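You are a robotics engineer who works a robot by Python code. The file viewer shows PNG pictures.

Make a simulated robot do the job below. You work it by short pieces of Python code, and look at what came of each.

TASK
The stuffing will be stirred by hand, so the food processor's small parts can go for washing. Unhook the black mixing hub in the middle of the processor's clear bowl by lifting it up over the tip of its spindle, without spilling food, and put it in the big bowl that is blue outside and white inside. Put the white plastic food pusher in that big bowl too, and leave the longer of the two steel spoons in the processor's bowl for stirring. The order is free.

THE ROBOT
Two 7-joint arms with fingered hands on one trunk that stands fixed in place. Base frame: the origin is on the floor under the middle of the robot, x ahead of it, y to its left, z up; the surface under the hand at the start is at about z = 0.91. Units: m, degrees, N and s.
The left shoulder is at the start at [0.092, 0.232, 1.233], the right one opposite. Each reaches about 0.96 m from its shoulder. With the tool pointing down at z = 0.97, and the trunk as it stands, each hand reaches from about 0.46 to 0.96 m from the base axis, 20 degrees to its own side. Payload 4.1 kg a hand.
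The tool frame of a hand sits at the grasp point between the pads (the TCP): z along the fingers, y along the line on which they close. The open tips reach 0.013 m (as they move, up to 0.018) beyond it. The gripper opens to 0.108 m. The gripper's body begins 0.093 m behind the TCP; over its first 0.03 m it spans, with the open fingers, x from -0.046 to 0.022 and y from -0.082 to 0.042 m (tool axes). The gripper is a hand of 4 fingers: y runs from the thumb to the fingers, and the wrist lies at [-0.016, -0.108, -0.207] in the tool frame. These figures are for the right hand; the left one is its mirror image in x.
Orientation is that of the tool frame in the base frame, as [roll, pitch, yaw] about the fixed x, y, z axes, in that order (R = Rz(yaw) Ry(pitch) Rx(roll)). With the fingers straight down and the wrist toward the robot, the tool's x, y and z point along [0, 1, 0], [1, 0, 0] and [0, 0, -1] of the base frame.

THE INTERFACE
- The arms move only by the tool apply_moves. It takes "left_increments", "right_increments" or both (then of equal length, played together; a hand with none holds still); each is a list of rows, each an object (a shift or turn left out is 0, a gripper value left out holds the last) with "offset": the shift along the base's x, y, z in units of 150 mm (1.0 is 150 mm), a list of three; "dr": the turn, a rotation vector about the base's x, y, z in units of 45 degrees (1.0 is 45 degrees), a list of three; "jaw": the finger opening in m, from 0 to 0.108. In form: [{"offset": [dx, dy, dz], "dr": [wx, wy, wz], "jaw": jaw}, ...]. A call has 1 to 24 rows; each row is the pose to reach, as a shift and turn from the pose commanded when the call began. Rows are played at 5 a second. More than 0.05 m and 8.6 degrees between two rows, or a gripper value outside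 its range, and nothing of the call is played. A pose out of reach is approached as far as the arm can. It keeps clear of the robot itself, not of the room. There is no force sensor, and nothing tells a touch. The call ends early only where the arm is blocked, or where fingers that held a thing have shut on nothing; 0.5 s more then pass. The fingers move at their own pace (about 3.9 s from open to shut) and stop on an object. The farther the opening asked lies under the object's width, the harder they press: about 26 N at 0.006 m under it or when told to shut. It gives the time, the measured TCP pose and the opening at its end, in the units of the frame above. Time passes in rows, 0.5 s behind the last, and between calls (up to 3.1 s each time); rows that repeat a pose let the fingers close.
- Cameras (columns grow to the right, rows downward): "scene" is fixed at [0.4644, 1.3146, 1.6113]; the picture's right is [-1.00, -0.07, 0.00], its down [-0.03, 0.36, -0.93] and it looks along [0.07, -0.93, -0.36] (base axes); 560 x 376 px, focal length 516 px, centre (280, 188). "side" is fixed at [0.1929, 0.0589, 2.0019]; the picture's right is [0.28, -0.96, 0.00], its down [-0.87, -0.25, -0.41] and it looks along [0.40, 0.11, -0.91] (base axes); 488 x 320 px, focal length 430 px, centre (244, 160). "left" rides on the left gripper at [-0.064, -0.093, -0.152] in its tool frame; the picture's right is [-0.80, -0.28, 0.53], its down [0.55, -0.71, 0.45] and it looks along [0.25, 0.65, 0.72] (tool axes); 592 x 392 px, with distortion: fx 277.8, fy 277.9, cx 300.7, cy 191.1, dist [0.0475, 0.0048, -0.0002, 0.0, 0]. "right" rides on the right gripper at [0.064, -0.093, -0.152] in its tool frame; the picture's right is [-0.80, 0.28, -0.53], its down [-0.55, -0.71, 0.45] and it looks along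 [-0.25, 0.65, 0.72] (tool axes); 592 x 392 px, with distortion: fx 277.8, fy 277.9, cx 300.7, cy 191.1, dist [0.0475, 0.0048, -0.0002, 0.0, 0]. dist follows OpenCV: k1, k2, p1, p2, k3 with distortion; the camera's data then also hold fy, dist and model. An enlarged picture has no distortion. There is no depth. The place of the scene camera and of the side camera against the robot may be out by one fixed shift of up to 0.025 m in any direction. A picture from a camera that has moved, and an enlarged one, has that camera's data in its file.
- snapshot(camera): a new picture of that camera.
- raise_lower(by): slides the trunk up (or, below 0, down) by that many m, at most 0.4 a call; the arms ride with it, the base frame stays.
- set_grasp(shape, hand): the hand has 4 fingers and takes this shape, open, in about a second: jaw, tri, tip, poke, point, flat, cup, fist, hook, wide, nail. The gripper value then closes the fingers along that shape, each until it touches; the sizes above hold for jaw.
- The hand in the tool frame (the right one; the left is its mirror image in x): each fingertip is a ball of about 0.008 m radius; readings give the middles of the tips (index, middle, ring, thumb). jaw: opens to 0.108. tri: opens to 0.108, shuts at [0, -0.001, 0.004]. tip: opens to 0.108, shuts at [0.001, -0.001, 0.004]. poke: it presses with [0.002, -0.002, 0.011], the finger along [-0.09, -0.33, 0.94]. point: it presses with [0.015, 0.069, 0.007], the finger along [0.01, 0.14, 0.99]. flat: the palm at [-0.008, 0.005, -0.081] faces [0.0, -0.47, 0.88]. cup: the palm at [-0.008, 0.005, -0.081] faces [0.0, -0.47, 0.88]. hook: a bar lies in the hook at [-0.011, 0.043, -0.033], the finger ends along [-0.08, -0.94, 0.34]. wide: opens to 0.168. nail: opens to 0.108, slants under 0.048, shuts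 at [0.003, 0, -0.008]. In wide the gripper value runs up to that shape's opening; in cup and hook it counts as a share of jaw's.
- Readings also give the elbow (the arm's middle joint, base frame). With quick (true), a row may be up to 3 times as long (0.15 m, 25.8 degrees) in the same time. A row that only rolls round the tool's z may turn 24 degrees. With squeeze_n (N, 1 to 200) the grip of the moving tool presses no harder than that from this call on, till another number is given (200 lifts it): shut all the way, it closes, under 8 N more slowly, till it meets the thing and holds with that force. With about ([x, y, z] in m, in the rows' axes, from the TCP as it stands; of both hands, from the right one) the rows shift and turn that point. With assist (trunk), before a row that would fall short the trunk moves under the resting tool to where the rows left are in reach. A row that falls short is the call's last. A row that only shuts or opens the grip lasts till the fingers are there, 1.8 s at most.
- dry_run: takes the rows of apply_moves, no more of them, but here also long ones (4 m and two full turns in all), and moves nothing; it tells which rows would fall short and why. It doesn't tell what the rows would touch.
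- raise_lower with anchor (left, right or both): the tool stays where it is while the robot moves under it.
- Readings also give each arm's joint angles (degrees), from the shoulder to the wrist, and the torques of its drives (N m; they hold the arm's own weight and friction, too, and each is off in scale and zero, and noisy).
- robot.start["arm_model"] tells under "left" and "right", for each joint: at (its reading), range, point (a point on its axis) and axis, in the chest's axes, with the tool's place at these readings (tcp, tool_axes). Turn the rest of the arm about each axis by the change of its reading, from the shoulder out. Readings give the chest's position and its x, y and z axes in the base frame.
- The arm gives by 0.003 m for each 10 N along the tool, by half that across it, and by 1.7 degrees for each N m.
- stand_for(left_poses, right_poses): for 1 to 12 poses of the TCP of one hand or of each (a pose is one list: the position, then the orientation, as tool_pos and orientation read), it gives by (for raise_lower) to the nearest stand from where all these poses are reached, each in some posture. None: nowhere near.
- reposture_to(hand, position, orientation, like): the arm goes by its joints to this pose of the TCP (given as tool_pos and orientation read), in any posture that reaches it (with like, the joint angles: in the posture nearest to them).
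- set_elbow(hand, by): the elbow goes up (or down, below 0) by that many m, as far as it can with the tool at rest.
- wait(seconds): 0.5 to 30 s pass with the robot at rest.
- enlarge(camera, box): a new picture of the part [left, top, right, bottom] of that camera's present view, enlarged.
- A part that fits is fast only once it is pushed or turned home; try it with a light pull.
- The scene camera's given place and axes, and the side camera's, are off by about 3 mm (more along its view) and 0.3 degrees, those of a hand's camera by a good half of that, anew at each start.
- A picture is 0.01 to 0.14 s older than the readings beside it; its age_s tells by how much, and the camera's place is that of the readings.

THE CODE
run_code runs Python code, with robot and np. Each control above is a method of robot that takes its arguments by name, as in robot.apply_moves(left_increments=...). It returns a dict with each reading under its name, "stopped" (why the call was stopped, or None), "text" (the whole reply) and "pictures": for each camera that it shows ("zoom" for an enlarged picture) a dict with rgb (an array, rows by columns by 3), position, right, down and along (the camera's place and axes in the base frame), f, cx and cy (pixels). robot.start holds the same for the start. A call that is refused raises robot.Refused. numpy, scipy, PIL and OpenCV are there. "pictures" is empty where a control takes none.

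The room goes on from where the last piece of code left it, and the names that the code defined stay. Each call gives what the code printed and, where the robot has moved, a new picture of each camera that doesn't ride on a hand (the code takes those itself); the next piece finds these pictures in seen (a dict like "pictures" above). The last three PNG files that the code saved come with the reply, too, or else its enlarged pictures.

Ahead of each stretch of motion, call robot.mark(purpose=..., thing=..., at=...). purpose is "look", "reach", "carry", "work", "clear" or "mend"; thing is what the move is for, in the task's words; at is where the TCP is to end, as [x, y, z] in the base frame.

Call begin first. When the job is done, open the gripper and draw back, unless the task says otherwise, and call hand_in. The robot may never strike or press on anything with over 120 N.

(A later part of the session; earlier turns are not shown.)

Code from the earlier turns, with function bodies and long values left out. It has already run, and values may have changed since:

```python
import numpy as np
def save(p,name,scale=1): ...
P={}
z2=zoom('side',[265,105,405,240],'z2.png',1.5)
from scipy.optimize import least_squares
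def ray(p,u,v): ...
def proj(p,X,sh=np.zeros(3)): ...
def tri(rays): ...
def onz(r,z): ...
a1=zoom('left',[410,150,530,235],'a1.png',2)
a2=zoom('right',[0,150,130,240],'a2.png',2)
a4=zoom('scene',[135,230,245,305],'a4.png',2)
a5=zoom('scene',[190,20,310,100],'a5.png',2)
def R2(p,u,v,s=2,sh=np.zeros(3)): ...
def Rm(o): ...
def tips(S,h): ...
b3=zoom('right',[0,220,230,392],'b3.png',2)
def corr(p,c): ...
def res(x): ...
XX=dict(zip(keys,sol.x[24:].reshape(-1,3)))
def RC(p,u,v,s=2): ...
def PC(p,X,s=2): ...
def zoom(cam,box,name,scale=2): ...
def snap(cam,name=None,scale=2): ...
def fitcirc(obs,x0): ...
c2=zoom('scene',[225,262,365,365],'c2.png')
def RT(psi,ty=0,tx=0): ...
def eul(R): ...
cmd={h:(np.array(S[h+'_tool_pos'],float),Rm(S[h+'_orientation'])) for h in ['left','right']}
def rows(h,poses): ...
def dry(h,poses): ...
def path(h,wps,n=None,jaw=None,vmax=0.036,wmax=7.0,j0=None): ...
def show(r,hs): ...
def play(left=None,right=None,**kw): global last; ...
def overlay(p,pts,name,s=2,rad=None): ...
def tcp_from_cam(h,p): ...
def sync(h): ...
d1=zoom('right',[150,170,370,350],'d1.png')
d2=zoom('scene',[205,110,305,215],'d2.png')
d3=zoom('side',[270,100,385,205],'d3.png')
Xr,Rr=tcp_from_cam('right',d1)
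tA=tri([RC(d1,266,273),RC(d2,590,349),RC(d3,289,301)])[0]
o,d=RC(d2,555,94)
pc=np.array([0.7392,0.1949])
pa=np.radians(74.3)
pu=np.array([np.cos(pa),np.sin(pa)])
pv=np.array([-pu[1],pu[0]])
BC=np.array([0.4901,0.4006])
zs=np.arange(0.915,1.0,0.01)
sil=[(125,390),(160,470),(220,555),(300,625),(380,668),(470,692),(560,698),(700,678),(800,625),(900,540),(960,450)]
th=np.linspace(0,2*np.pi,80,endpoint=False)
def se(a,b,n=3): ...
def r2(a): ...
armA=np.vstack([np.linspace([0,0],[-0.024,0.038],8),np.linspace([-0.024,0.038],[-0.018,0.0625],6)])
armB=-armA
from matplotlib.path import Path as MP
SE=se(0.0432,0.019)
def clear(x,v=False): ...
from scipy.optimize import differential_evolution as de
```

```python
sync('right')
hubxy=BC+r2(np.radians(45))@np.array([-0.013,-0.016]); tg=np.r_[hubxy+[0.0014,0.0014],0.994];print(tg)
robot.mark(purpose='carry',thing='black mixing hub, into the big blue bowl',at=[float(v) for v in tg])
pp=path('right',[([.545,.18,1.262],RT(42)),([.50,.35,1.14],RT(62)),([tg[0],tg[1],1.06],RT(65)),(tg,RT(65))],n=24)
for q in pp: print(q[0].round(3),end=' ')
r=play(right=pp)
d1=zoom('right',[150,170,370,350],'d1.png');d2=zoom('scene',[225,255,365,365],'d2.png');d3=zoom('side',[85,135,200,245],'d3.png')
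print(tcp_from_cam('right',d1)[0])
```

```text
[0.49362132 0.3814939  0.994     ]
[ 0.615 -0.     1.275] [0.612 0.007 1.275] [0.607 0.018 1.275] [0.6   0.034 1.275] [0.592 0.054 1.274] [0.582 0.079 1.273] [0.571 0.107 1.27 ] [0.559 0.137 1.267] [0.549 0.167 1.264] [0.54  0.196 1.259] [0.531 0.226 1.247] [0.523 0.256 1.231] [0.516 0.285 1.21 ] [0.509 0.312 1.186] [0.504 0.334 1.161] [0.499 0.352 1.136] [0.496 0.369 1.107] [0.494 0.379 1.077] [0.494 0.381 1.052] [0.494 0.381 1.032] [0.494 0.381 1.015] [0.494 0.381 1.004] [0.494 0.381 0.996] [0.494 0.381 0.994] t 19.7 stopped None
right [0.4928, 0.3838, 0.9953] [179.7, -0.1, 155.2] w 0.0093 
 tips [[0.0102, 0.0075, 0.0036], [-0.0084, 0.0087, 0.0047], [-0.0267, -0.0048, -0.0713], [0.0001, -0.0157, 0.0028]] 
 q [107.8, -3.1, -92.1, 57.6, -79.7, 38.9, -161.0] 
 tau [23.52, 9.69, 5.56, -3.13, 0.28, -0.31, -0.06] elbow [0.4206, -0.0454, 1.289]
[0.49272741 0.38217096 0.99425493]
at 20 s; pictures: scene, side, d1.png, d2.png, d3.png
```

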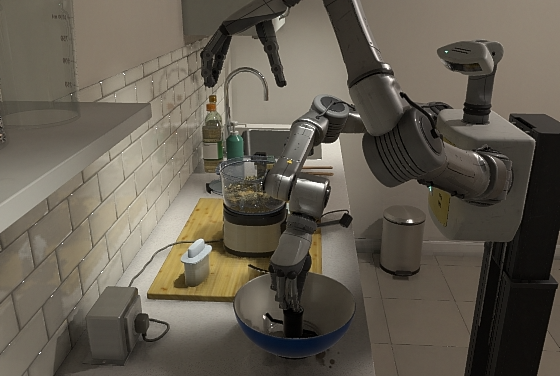

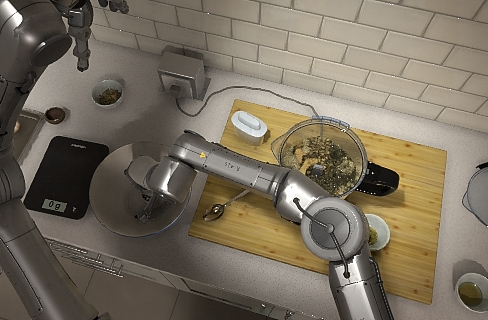

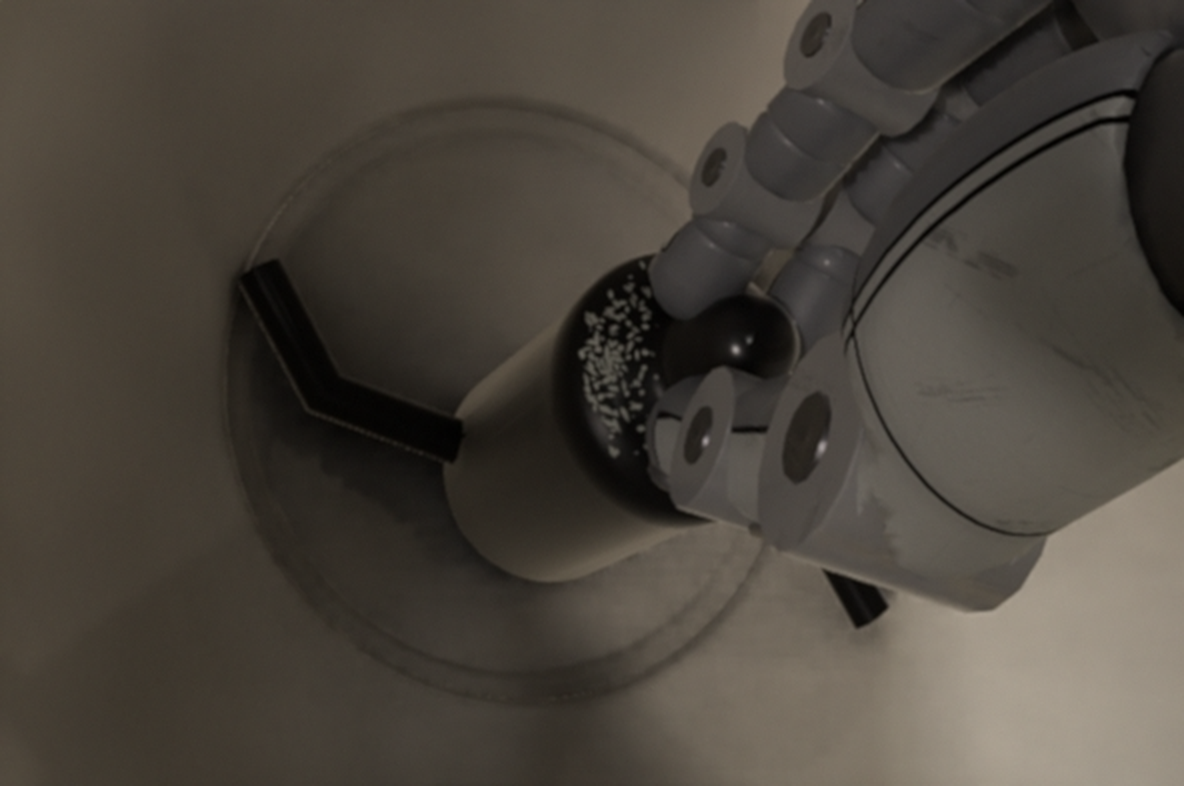

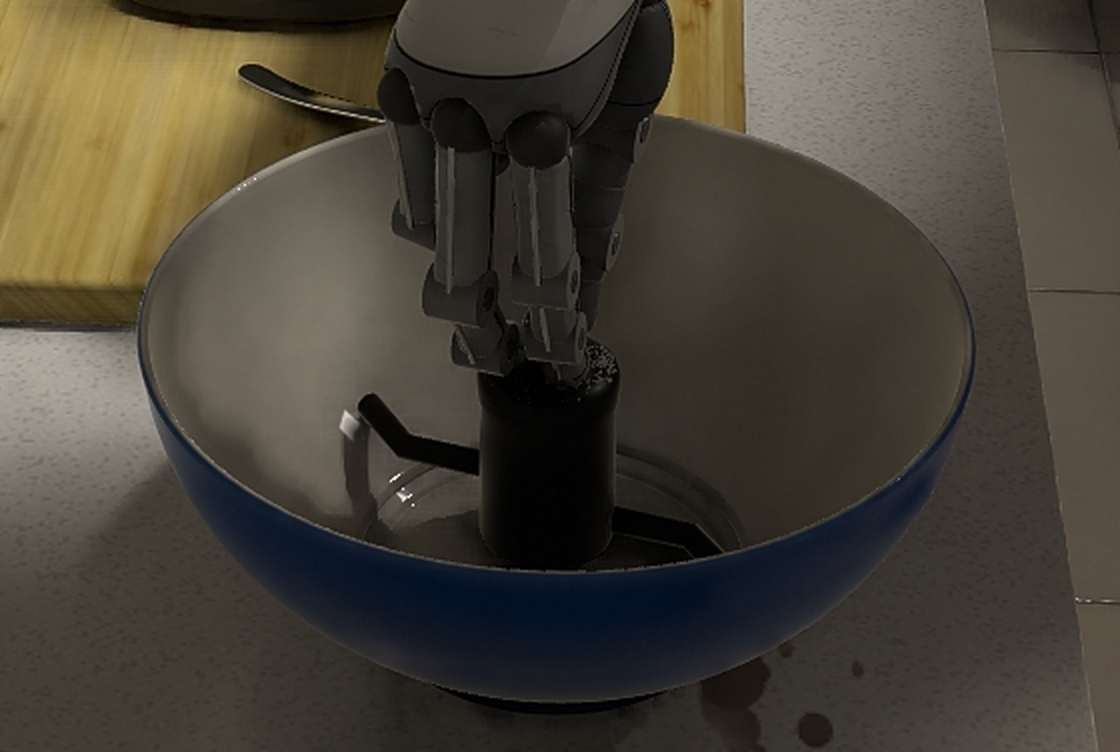

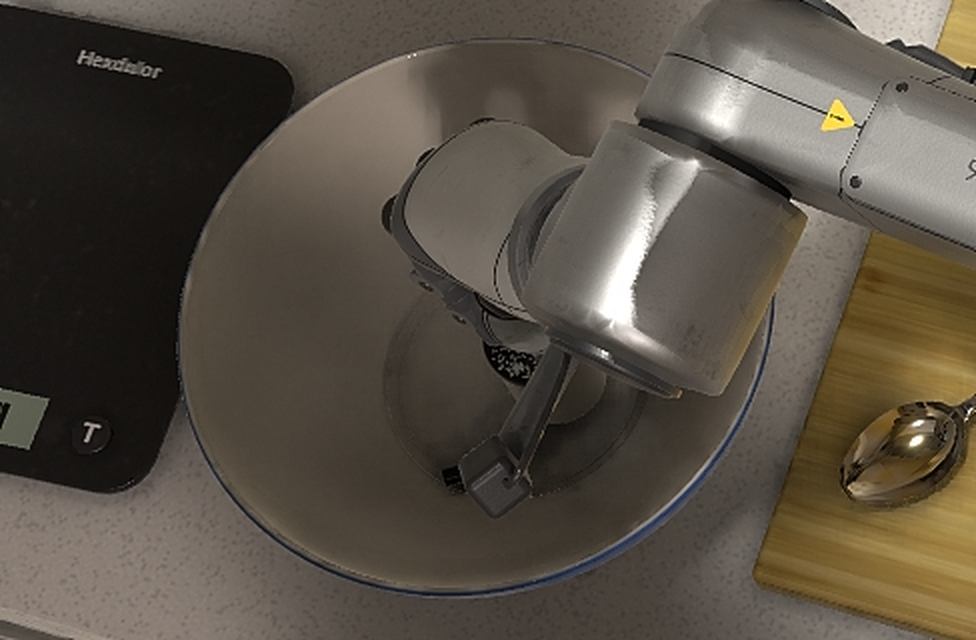

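```python
p0,Ra=cmd['right']
p1=p0+[0.0015,-0.0005,-0.003]
r=play(right=[((p0+p1)/2,Ra),(p1,Ra)])
robot.mark(purpose='clear',thing='black mixing hub',at=[0.50,-0.25,1.28])
r=play(right=[(p1,Ra,0.04)])
d1=zoom('right',[150,170,370,350],'d1.png');d2=zoom('scene',[225,255,365,365],'d2.png')
W=onz(RC(P['side'],1000,283,2.5),0.91);print('wall',W,onz(RC(P['side'],600,185,2.5),0.91))
o,d=RC(P['scene'],459,87,2.5);X=o+d*(W[0]-o[0])/d[0];print('cab corner',X)
o,d=RC(a5,775,150);print(o+d*(X[1]-o[1])/d[1])
o,d=RC(P['scene'],377,258,2.5);print('shelf',[ (o+d*(x-o[0])/d[0]).round(3) for x in (.62,.66,.70,.74)])
```

```text
t 20.4 stopped None
right [0.493, 0.384, 0.995] [179.5, -0.2, 155.3] w 0.0071 
 tips [[0.0102, 0.0069, 0.0042], [-0.0104, 0.0091, 0.004], [-0.0267, -0.0048, -0.0713], [0.0001, -0.0157, 0.0028]] 
 q [107.6, -3.2, -92.0, 57.4, -79.6, 38.9, -161.2] 
 tau [20.92, 7.93, 3.41, -2.8, -0.07, 0.5, -0.29] elbow [0.4211, -0.0468, 1.2882]
t 22.1 stopped None
right [0.4943, 0.3831, 0.9914] [179.7, 0.0, 155.2] w 0.0417 
 tips [[0.0091, 0.0269, 0.0051], [-0.0091, 0.03, 0.0041], [-0.027, -0.0077, -0.0602], [-0.0024, -0.0296, 0.0027]] 
 q [107.5, -3.2, -92.3, 57.5, -79.9, 38.7, -161.1] 
 tau [24.19, 8.62, 6.59, -2.71, 0.58, -0.57, 0.0] elbow [0.4215, -0.0444, 1.286]
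wall [ 0.94466558 -0.20554358  0.91      ] [0.94737567 0.28153512 0.91      ]
cab corner [ 0.94466558 -0.63826627  1.4513459 ]
[ 0.61419262 -0.63826627  1.45031139]
shelf [array([0.62 , 0.818, 1.505]), array([0.66 , 0.694, 1.478]), array([0.7  , 0.571, 1.452]), array([0.74 , 0.447, 1.426])]
at 22 s; pictures: scene, side, d1.png, d2.png
```

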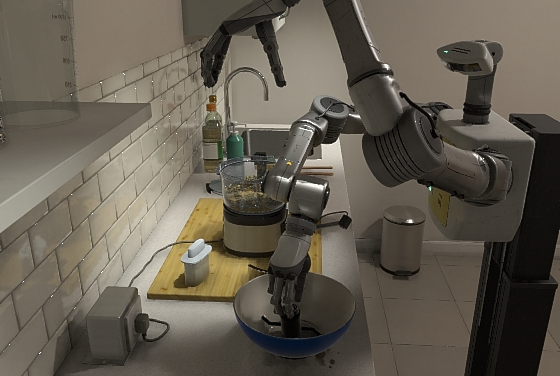

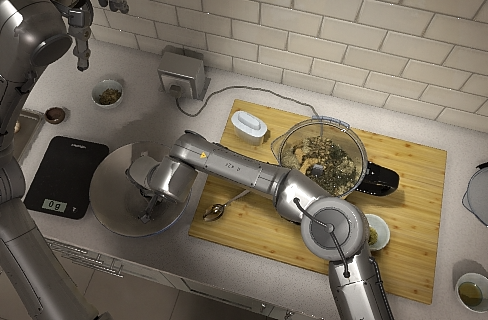

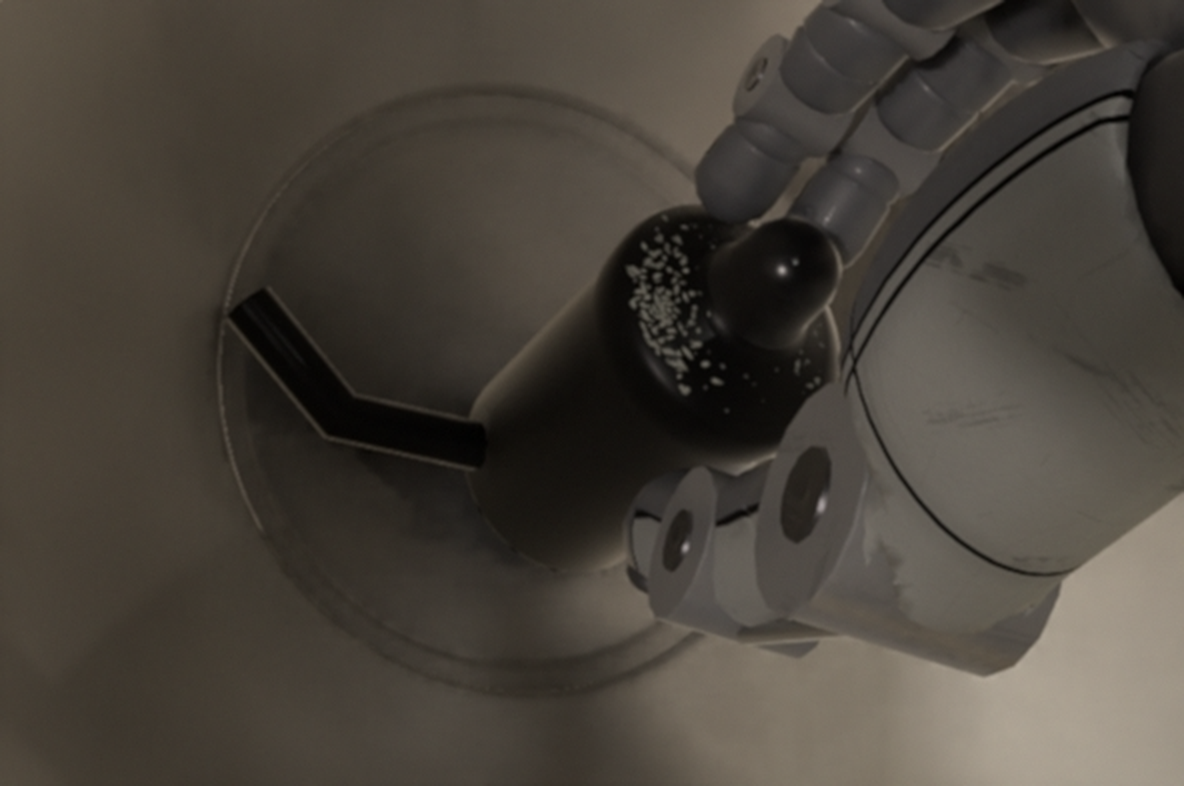

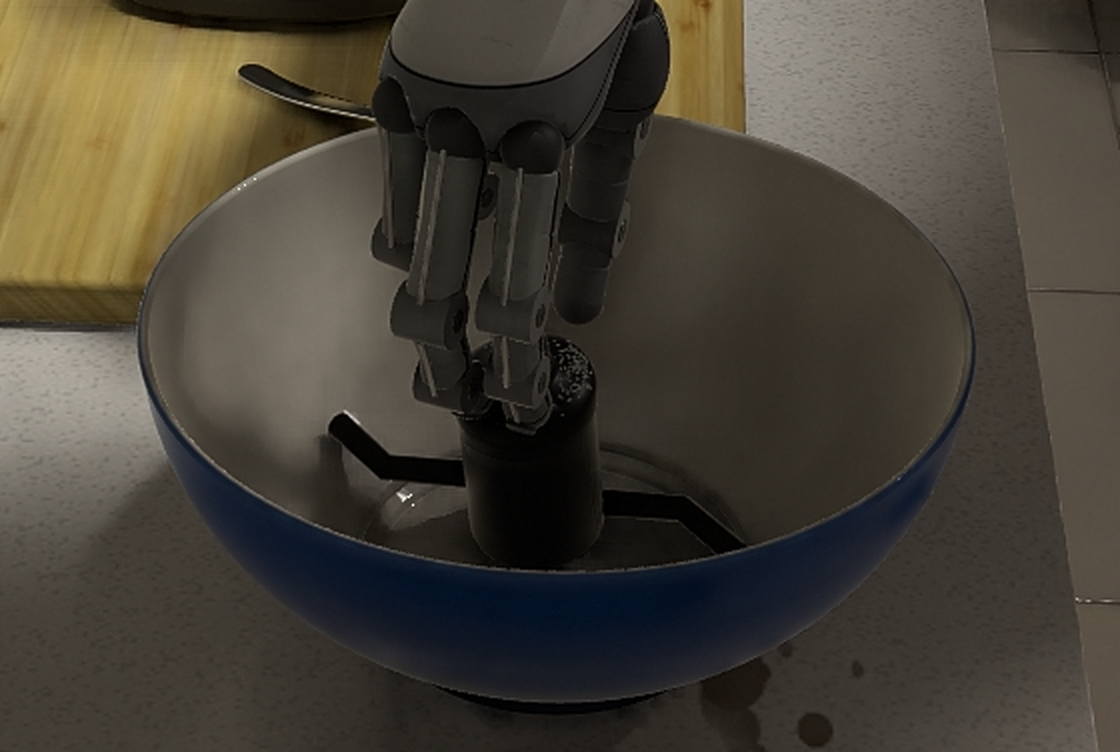

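```python
sync('right');p0,Ra=cmd['right']
robot.mark(purpose='clear',thing='black mixing hub',at=[0.53,-0.27,1.27])
pp=path('right',[(p0+[0,0,0.06],Ra),([.49,.30,1.17],RT(58)),([.49,.10,1.255],RT(38)),([.53,-.27,1.27],RT(5))],n=24)
print(max(np.linalg.norm(a[0]-b[0]) for a,b in zip(pp,pp[1:])))
rr=dry('right',pp)
if 'every row is in reach' in rr['text']:
    r=play(right=pp)
    if not r['stopped']:
        robot.mark(purpose='reach',thing='white plastic food pusher',at=[0.7392,0.1949,1.018])
        r=robot.set_grasp(shape='tri',hand='left')
        print(sync('left'))
        r=play(left=path('left',[([.725,.215,1.17],RT(-14)),([.7392,.1949,1.065],RT(-15.7))],n=18,jaw=0.045))
        d1=snap('left','d1.png');overlay(d1,[XX['pt']],'d1.png');h2=zoom('scene',[225,255,365,365],'d2.png');h3=zoom('side',[85,135,200,245],'d3.png')
        print(tcp_from_cam('left',d1)[0])
```

```text
0.05010340276229699
every row is in reach
right fingertips at the last pose, as now bent (base frame): [[0.557, -0.257, 1.266], [0.561, -0.275, 1.266], [0.524, -0.296, 1.33], [0.501, -0.273, 1.267]]
Traceback (most recent call last):
  File "code25", line 8, in <module>
    r=play(right=pp)
  File "code13", line 34, in play
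    r=robot.apply_moves(**a,**kw); last=r
Refused: row 11 steps farther than a row can; nothing moved
at 22 s; pictures: scene, side
```

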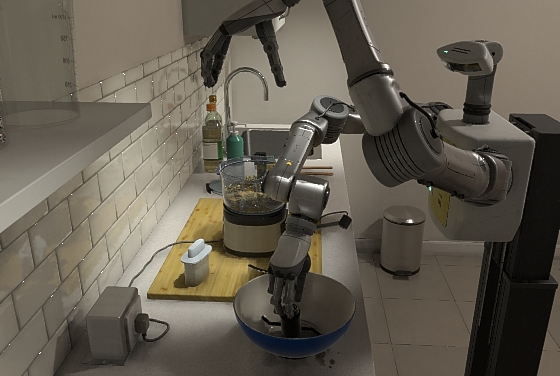

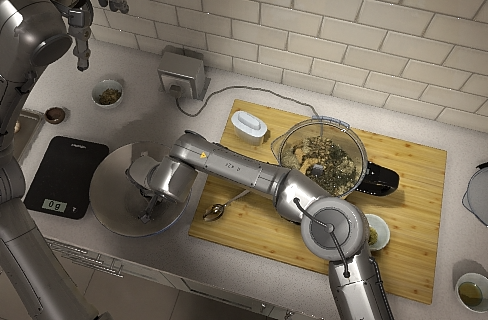

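```python
robot.mark(purpose='clear',thing='black mixing hub',at=[0.53,-0.24,1.27])
pp=path('right',[(p0+[0,0,0.06],Ra),([.49,.30,1.17],RT(58)),([.49,.10,1.255],RT(38)),([.53,-.24,1.27],RT(8))],n=24)
r=play(right=pp)
if not r['stopped']:
    robot.mark(purpose='reach',thing='white plastic food pusher',at=[0.7392,0.1949,1.018])
    r=robot.set_grasp(shape='tri',hand='left')
    print(sync('left'))
    r=play(left=path('left',[([.725,.215,1.17],RT(-14)),([.7392,.1949,1.065],RT(-15.7))],n=18,jaw=0.045))
    d1=snap('left','d1.png');overlay(d1,[XX['pt']],'d1.png');h2=zoom('scene',[225,255,365,365],'d2.png');h3=zoom('side',[85,135,200,245],'d3.png')
    print(tcp_from_cam('left',d1)[0])
```

```text
t 27.8 stopped None
right [0.5296, -0.2383, 1.272] [179.9, 0.1, 97.9] w 0.0399 
 tips [[0.0091, 0.0269, 0.0051], [-0.01, 0.0274, 0.0047], [-0.027, -0.0077, -0.0602], [-0.0024, -0.0283, 0.0025]] 
 q [123.8, 86.5, -93.1, 109.6, -79.9, 71.5, -138.3] 
 tau [17.4, -2.29, 6.37, -4.91, 0.26, -0.55, 0.15] elbow [0.2262, -0.5345, 1.431]
[0.58062793 0.39286489 1.45774529]
t 33.3 stopped None
left [0.7379, 0.1956, 1.0645] [179.9, 0.0, 74.7] w 0.0434 
 tips [[-0.0088, 0.0302, 0.0041], [0.0085, 0.0296, 0.0043], [0.0274, -0.0078, -0.06], [0.0036, -0.0302, 0.0038]] 
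 q [68.5, 55.4, -54.6, 102.9, 60.5, -72.6, 45.9] 
 tau [23.73, 7.3, 10.77, 0.6, -1.44, 0.43, 0.0] elbow [0.393, 0.4724, 1.1918]
[0.7386075  0.19550929 1.06568918]
at 33 s; pictures: scene, side, d1.png, d2.png, d3.png
```

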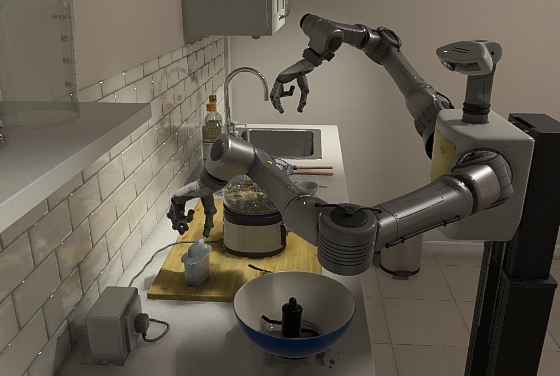

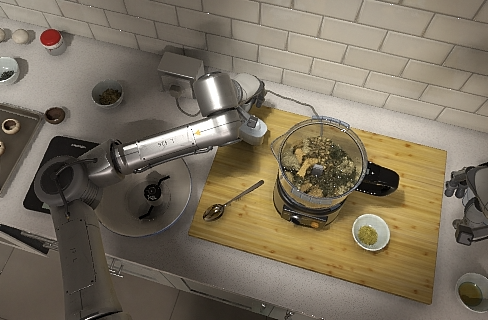

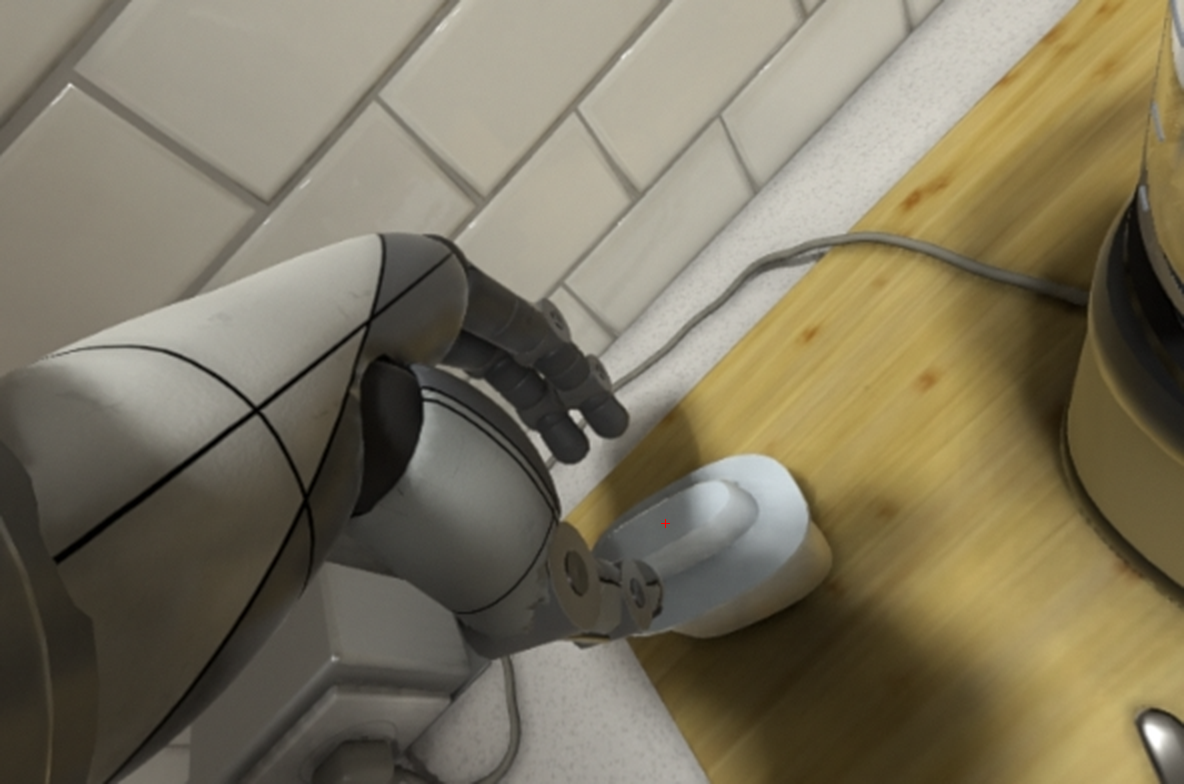

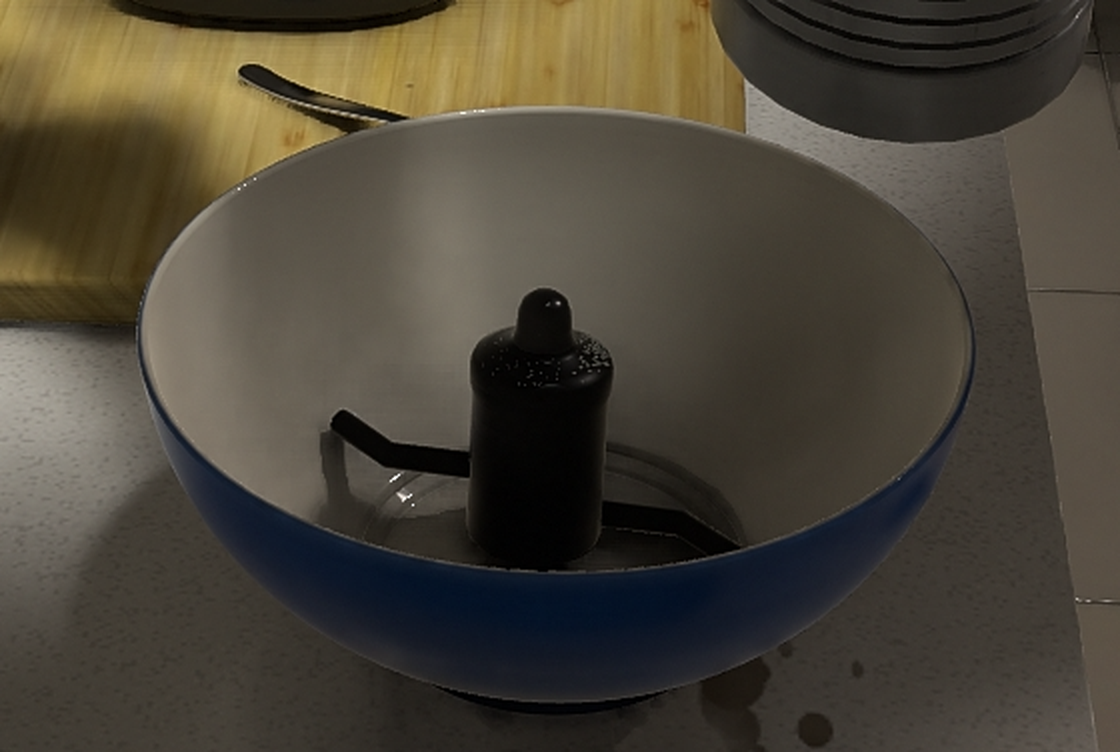

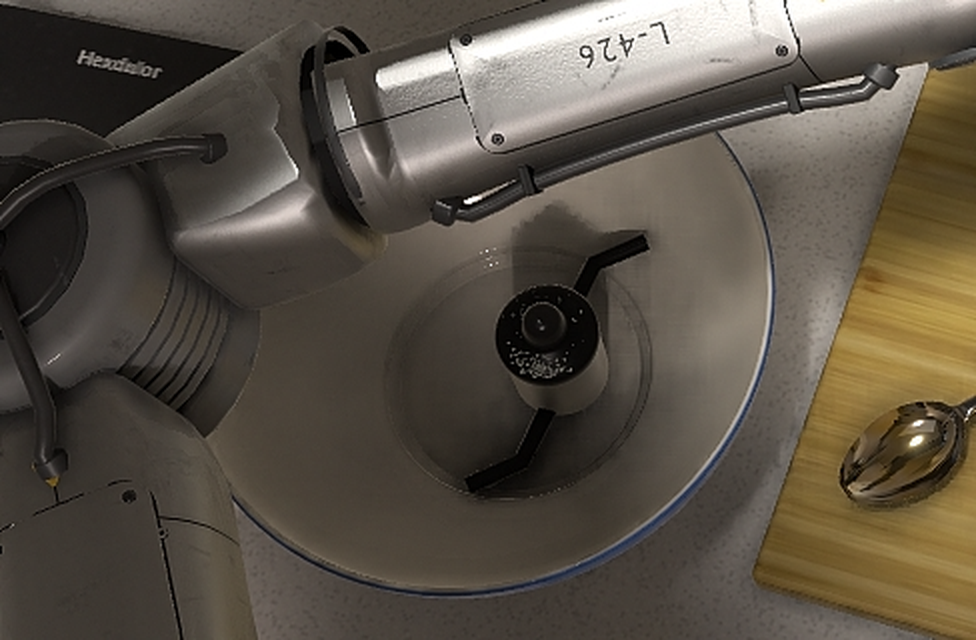

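```python
print('spout',onz(RC(b3,155,190),1.162),onz(RC(z2,139,140,1.5),1.162),'cam',d1['position'])
kn=tri([RC(h2,544,314),RC(h3,544,322)]);print('knob',kn)
print('B tip',tri([RC(h2,338,416),RC(h3,646,241)]),'B knee',tri([RC(h2,389,455),RC(h3,595,263)]),'A knee',tri([RC(h2,680,523),RC(h3,523,460)]),'A tip',onz(RC(h3,469,485),0.921))
print('foot',onz(RC(h3,562,414),0.916),onz(RC(h3,607,375),0.916),onz(RC(h2,468,535),0.916),onz(RC(h2,602,535),0.916))
e1=zoom('side',[190,60,320,160],'e1.png');e2=zoom('scene',[150,120,330,300],'e2.png')
```

```text
spout [0.61378382 0.11282604 1.162     ] [0.61481784 0.11229323 1.162     ] cam [0.6316 0.1593 1.2166]
knob (array([0.49434634, 0.37541464, 0.99181236]), [0.0005, 0.0005])
B tip (array([0.55978765, 0.36140643, 0.94104686]), [0.0002, 0.0002]) B knee (array([0.54256869, 0.37998886, 0.94059867]), [0.0006, 0.0006]) A knee (array([0.45085287, 0.3831131 , 0.92196426]), [0.001, 0.001]) A tip [0.43467971 0.40207841 0.921     ]
foot [0.47835414 0.37586602 0.916     ] [0.50142139 0.36293206 0.916     ] [0.51656858 0.38621073 0.916     ] [0.47433187 0.38329644 0.916     ]
at 33 s; pictures: e1.png, e2.png
```

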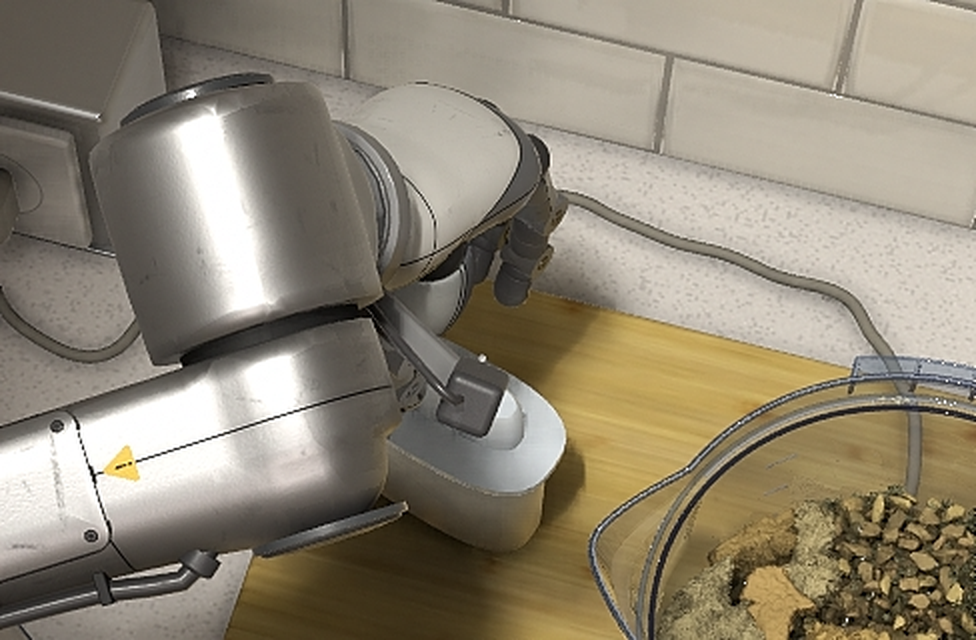

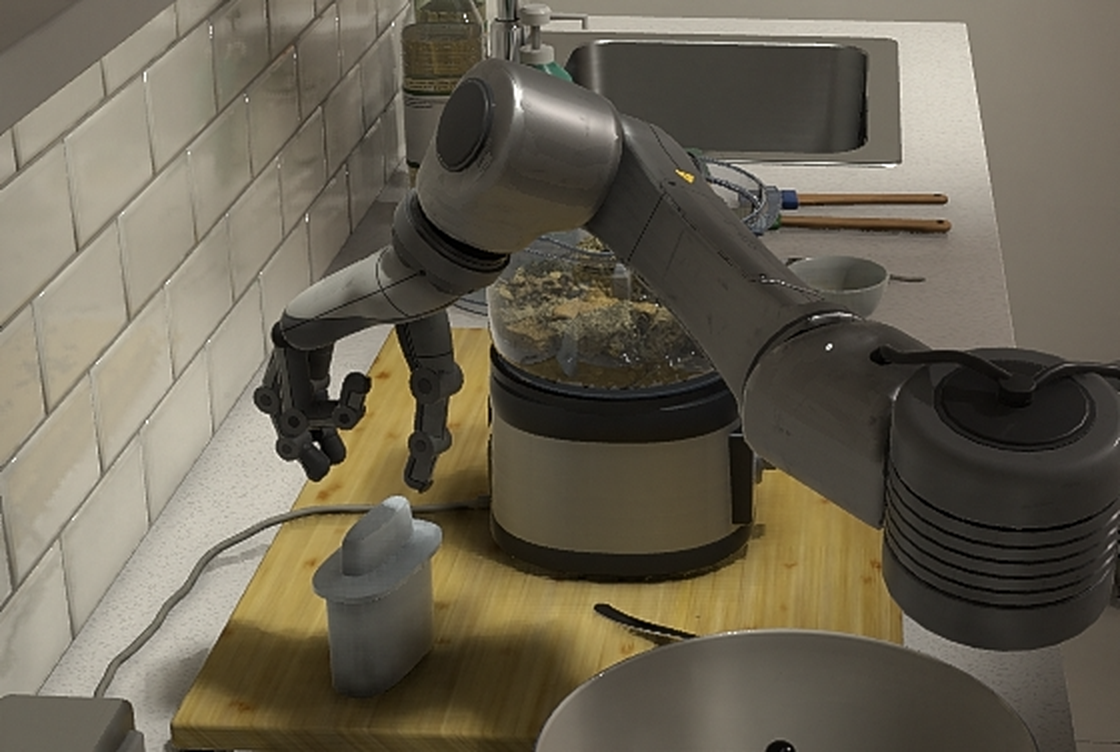

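```python
sync('left')
tg=np.array([.7398,.1949,1.019])
pp=path('left',[(tg,RT(-15.7))],n=6,jaw=0.036)
r=play(left=pp)
r=play(left=[(tg,RT(-15.7),0.0)],squeeze_n=12)
d1=zoom('left',[220,170,440,350],'d1.png');d2=zoom('scene',[150,205,250,300],'d2.png')
print(tcp_from_cam('left',d1)[0])
```

```text
t 35.1 stopped None
left [0.7377, 0.1944, 1.0186] [-179.8, 0.0, 74.1] w 0.0366 
 tips [[-0.0092, 0.0251, 0.0041], [0.0091, 0.0253, 0.0038], [0.027, -0.0067, -0.06], [0.0023, -0.0264, 0.0034]] 
 q [65.1, 54.4, -56.9, 102.3, 57.0, -68.8, 46.3] 
 tau [24.38, 7.62, 10.41, 0.39, -1.65, 0.48, 0.03] elbow [0.3893, 0.4699, 1.1696]
t 37.4 stopped None
left [0.7376, 0.1942, 1.0188] [-179.8, 0.0, 74.0] w 0.0149 
 tips [[-0.0088, 0.0121, 0.0051], [0.0094, 0.0129, 0.0028], [0.0273, -0.007, -0.0664], [0.0012, -0.0183, 0.0032]] 
 q [65.1, 54.4, -56.9, 102.3, 57.0, -68.8, 46.3] 
 tau [24.88, 8.18, 10.28, -0.11, -1.58, 0.48, -0.07] elbow [0.3893, 0.4699, 1.1696]
[0.73984989 0.19425385 1.01911936]
at 37 s; pictures: scene, side, d1.png, d2.png
```

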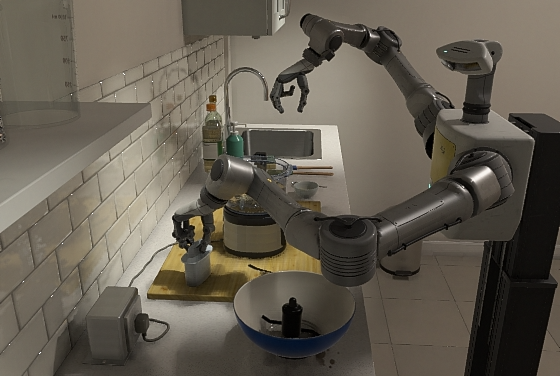

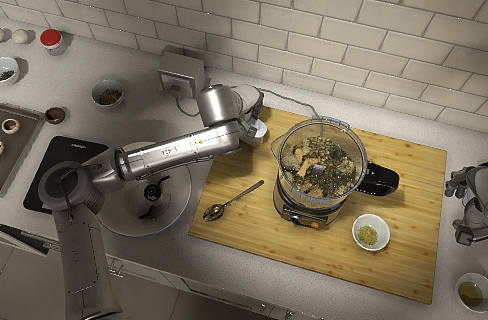

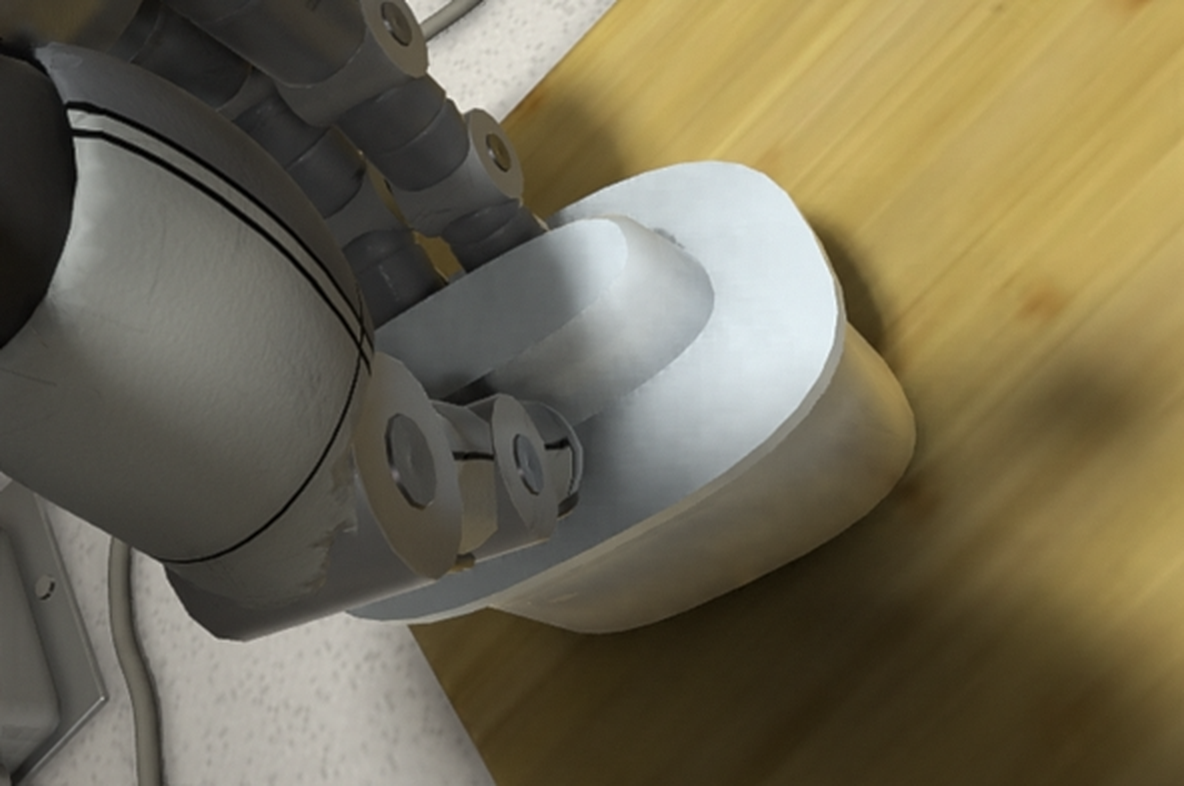

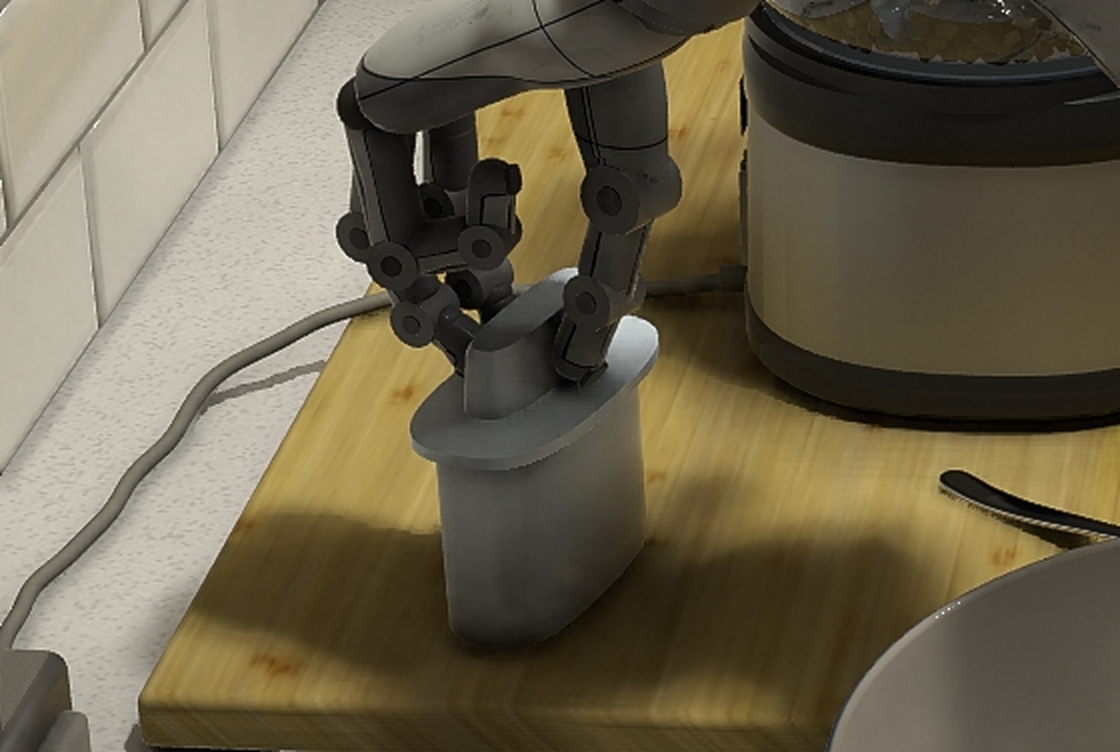

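```python
robot.mark(purpose='carry',thing='white plastic food pusher, into the big blue bowl',at=[0.488,0.426,1.007])
p0,Ra=cmd['left']
pp=path('left',[(p0+[-0.004,0.008,0.06],Ra),([.655,.30,1.14],RT(-40)),([.53,.41,1.135],RT(-72)),([.488,.426,1.095],RT(-80))],n=20)
print(max(np.linalg.norm(a[0]-b[0]) for a,b in zip(pp,pp[1:])))
rr=dry('left',pp+[([.488,.426,1.006],RT(-80))])
if 'every row is in reach' in rr['text']:
    r=play(left=pp)
    d1=zoom('left',[220,170,440,350],'d1.png');d2=zoom('scene',[225,235,365,365],'d2.png');d3=zoom('side',[85,135,200,245],'d3.png')
    print(tcp_from_cam('left',d1)[0])
```

```text
0.03591580419631655
every row is in reach
left fingertips at the last pose, as now bent (base frame): [[0.48, 0.413, 1.0], [0.499, 0.415, 1.002], [0.513, 0.437, 1.071], [0.485, 0.444, 1.002]]
t 42.7 stopped None
left [0.4866, 0.4269, 1.0936] [-179.9, 0.2, 9.9] w 0.0157 
 tips [[-0.0097, 0.0125, 0.0049], [0.0094, 0.0129, 0.0028], [0.0273, -0.005, -0.071], [0.0012, -0.0183, 0.0032]] 
 q [39.8, 99.5, -27.9, 110.5, 134.1, -73.7, -55.5] 
 tau [12.67, 14.7, 9.56, -2.95, -0.18, 0.37, 0.05] elbow [0.144, 0.6068, 1.2907]
[0.4875844  0.42681469 1.09655053]
at 43 s; pictures: scene, side, d1.png, d2.png, d3.png
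```

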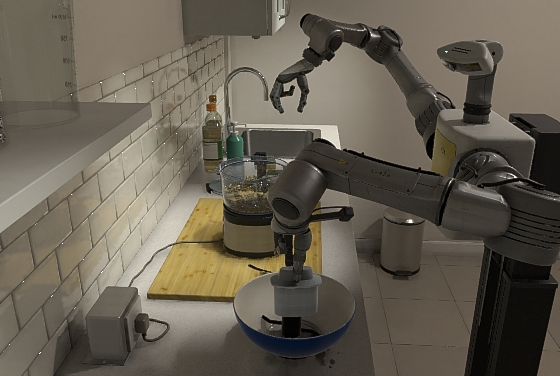

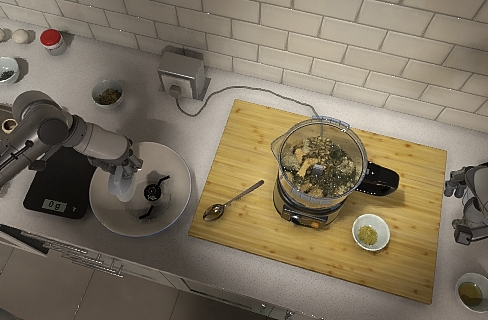

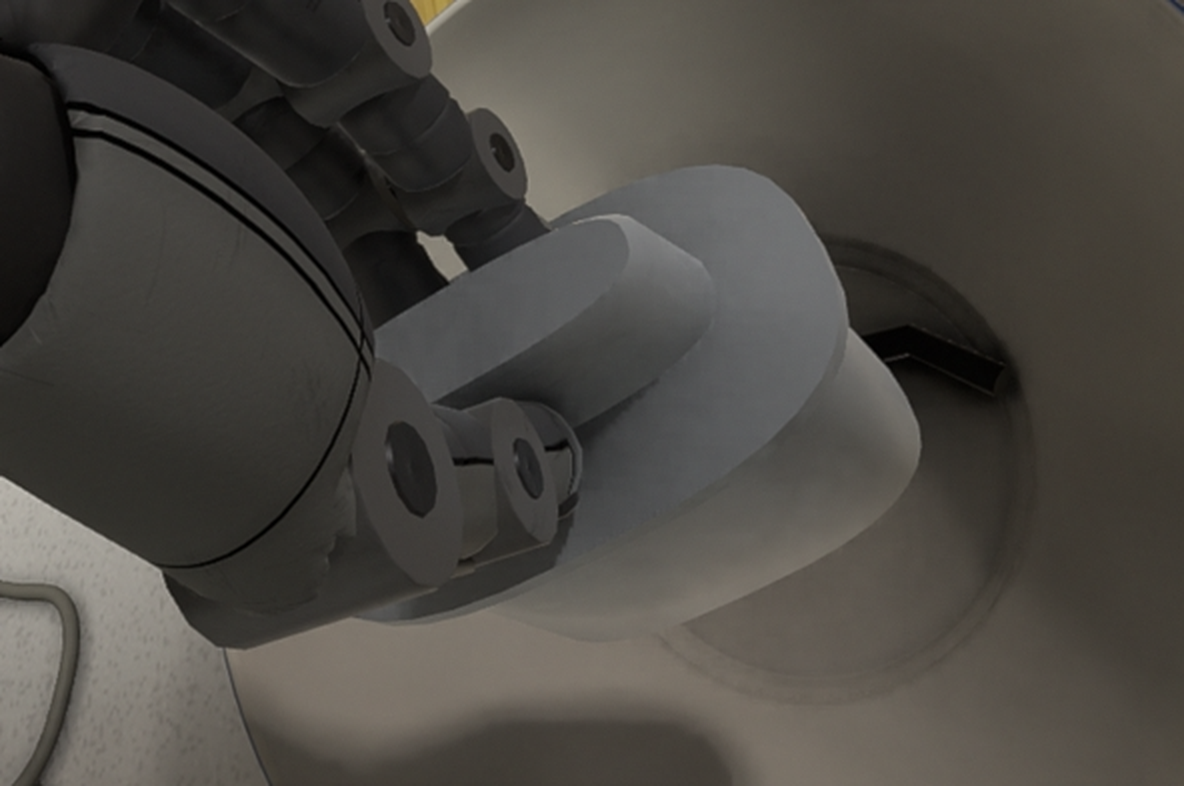

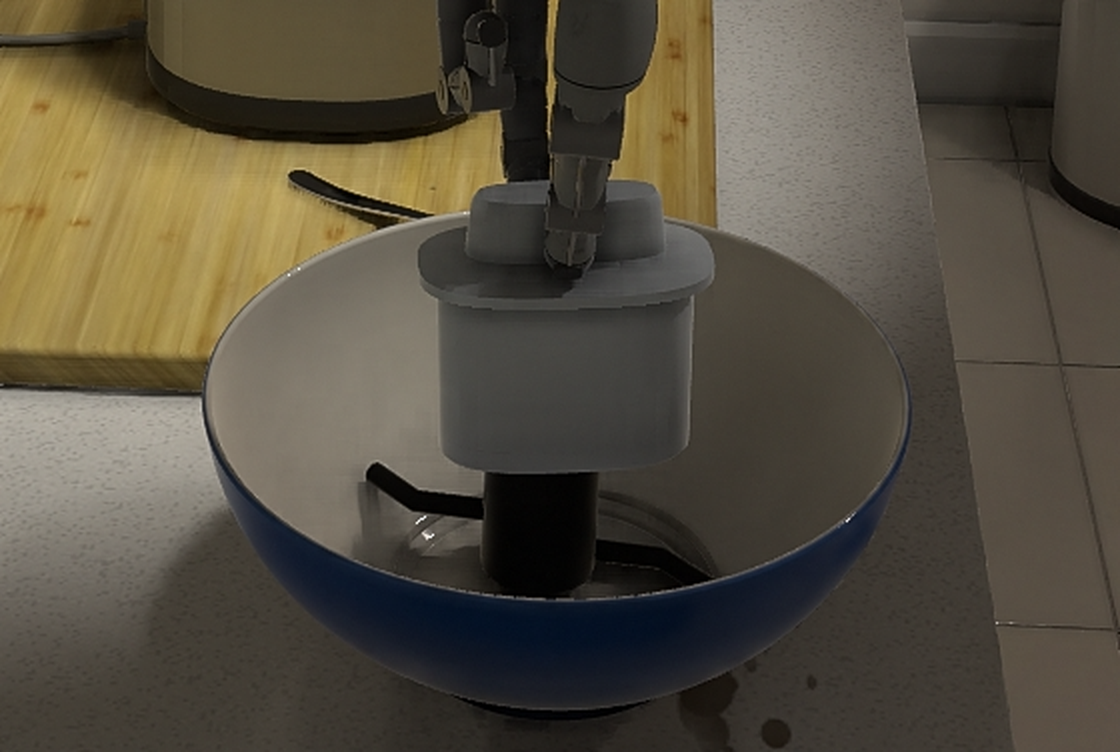

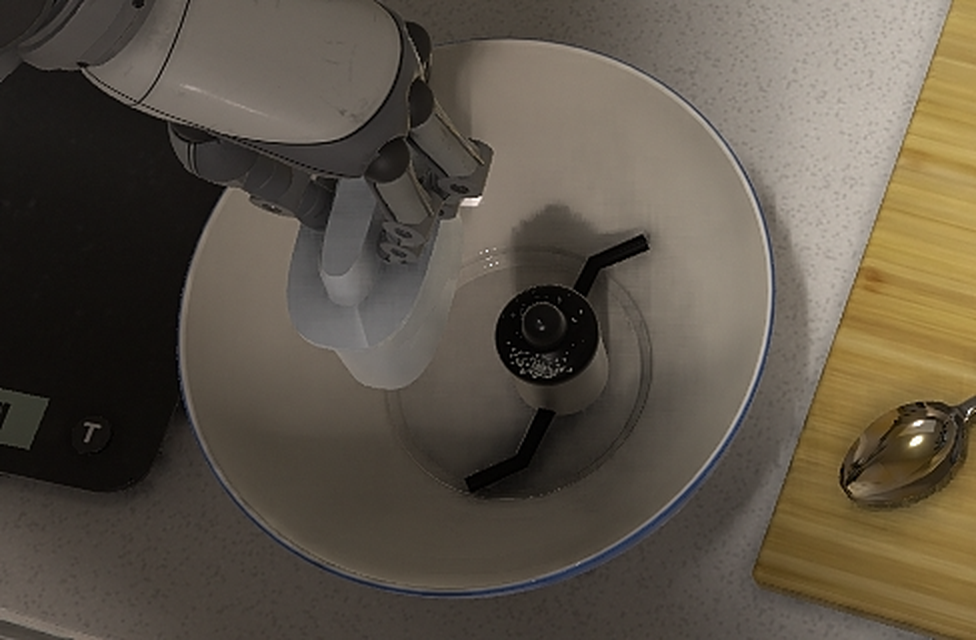

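```python
obs=[(d2,442,448),(d2,480,471),(d2,560,473),(d2,650,467),(d2,688,445),(d3,360,381),(d3,390,389),(d3,420,378),(d3,443,335),(d3,457,280),(d1,600,640),(d1,700,620),(d1,820,560),(d1,900,495),(d1,920,440)]
def f(x):
    Q=np.array([onz(RC(*q),x[2])[:2] for q in obs]);l=(Q-x[:2])@r2(x[3]);return ((abs(l[:,0]/.0432)**3+abs(l[:,1]/.019)**3)**(1/3)-1)*.025
s=least_squares(f,[.488,.426,1.004,0.17]);print(s.x.round(4),np.degrees(s.x[3]),abs(s.fun).max())
foot=s.x
for c in [(.488,.426),(.487,.4255),(.486,.425),(.487,.4265)]:
    Pp=SE@r2(foot[3]).T+c; print(c,np.linalg.norm(Pp-BC,axis=1).max(),np.linalg.norm(Pp-[.4955,.3835],axis=1).min()-.0215)
```

```text
[0.4869 0.4312 1.0045 0.1481] 8.488059608783955 0.0015413444353139074
(0.488, 0.426) 0.0554998986780974 0.002668631075217528
(0.487, 0.4255) 0.054474504155025874 0.002396771518211469
(0.486, 0.425) 0.05412742019597973 0.002174641495432103
(0.487, 0.4265) 0.0552474503917871 0.003369095610297017
at 43 s; pictures: none, as the robot has not moved
```

```python
sync('left');p0,Ra=cmd['left']
tg=p0+[-0.0004,-0.0055,-0.0885]
robot.mark(purpose='carry',thing='white plastic food pusher, into the big blue bowl',at=[float(v) for v in tg])
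r=play(left=path('left',[(tg,Ra)],n=10))
d1=zoom('left',[220,170,440,350],'d1.png');print(tcp_from_cam('left',d1)[0],tg)
if not r['stopped']:
    robot.mark(purpose='clear',thing='white plastic food pusher',at=[float(v) for v in tg+[0,0,0.06]])
    r=play(left=[(tg,Ra,0.036)])
d2=zoom('scene',[225,255,365,365],'d2.png');d3=zoom('side',[85,135,200,245],'d3.png')
```

```text
t 45.2 stopped None
left [0.4856, 0.42, 1.0067] [-179.9, 0.1, 10.0] w 0.0159 
 tips [[-0.0097, 0.0125, 0.0049], [0.0094, 0.0129, 0.0028], [0.0273, -0.005, -0.071], [0.0011, -0.0188, 0.0029]] 
 q [34.0, 96.7, -33.4, 113.6, 128.4, -64.2, -59.1] 
 tau [12.17, 14.39, 9.22, -1.27, -0.31, 0.12, 0.0] elbow [0.15, 0.6105, 1.2691]
[0.48557769 0.42107377 1.00689771] [0.4871844  0.42131469 1.00805053]
t 46.7 stopped None
left [0.4878, 0.4204, 1.0053] [-179.9, 0.2, 9.9] w 0.0363 
 tips [[-0.01, 0.0252, 0.0054], [0.0095, 0.026, 0.0039], [0.0266, -0.0068, -0.0602], [0.0016, -0.0278, 0.0034]] 
 q [33.9, 96.7, -33.4, 113.6, 128.4, -64.2, -59.1] 
 tau [12.55, 14.96, 8.98, -1.61, -0.13, 0.32, 0.0] elbow [0.1509, 0.6131, 1.2674]
at 47 s; pictures: scene, side, d1.png, d2.png, d3.png
```

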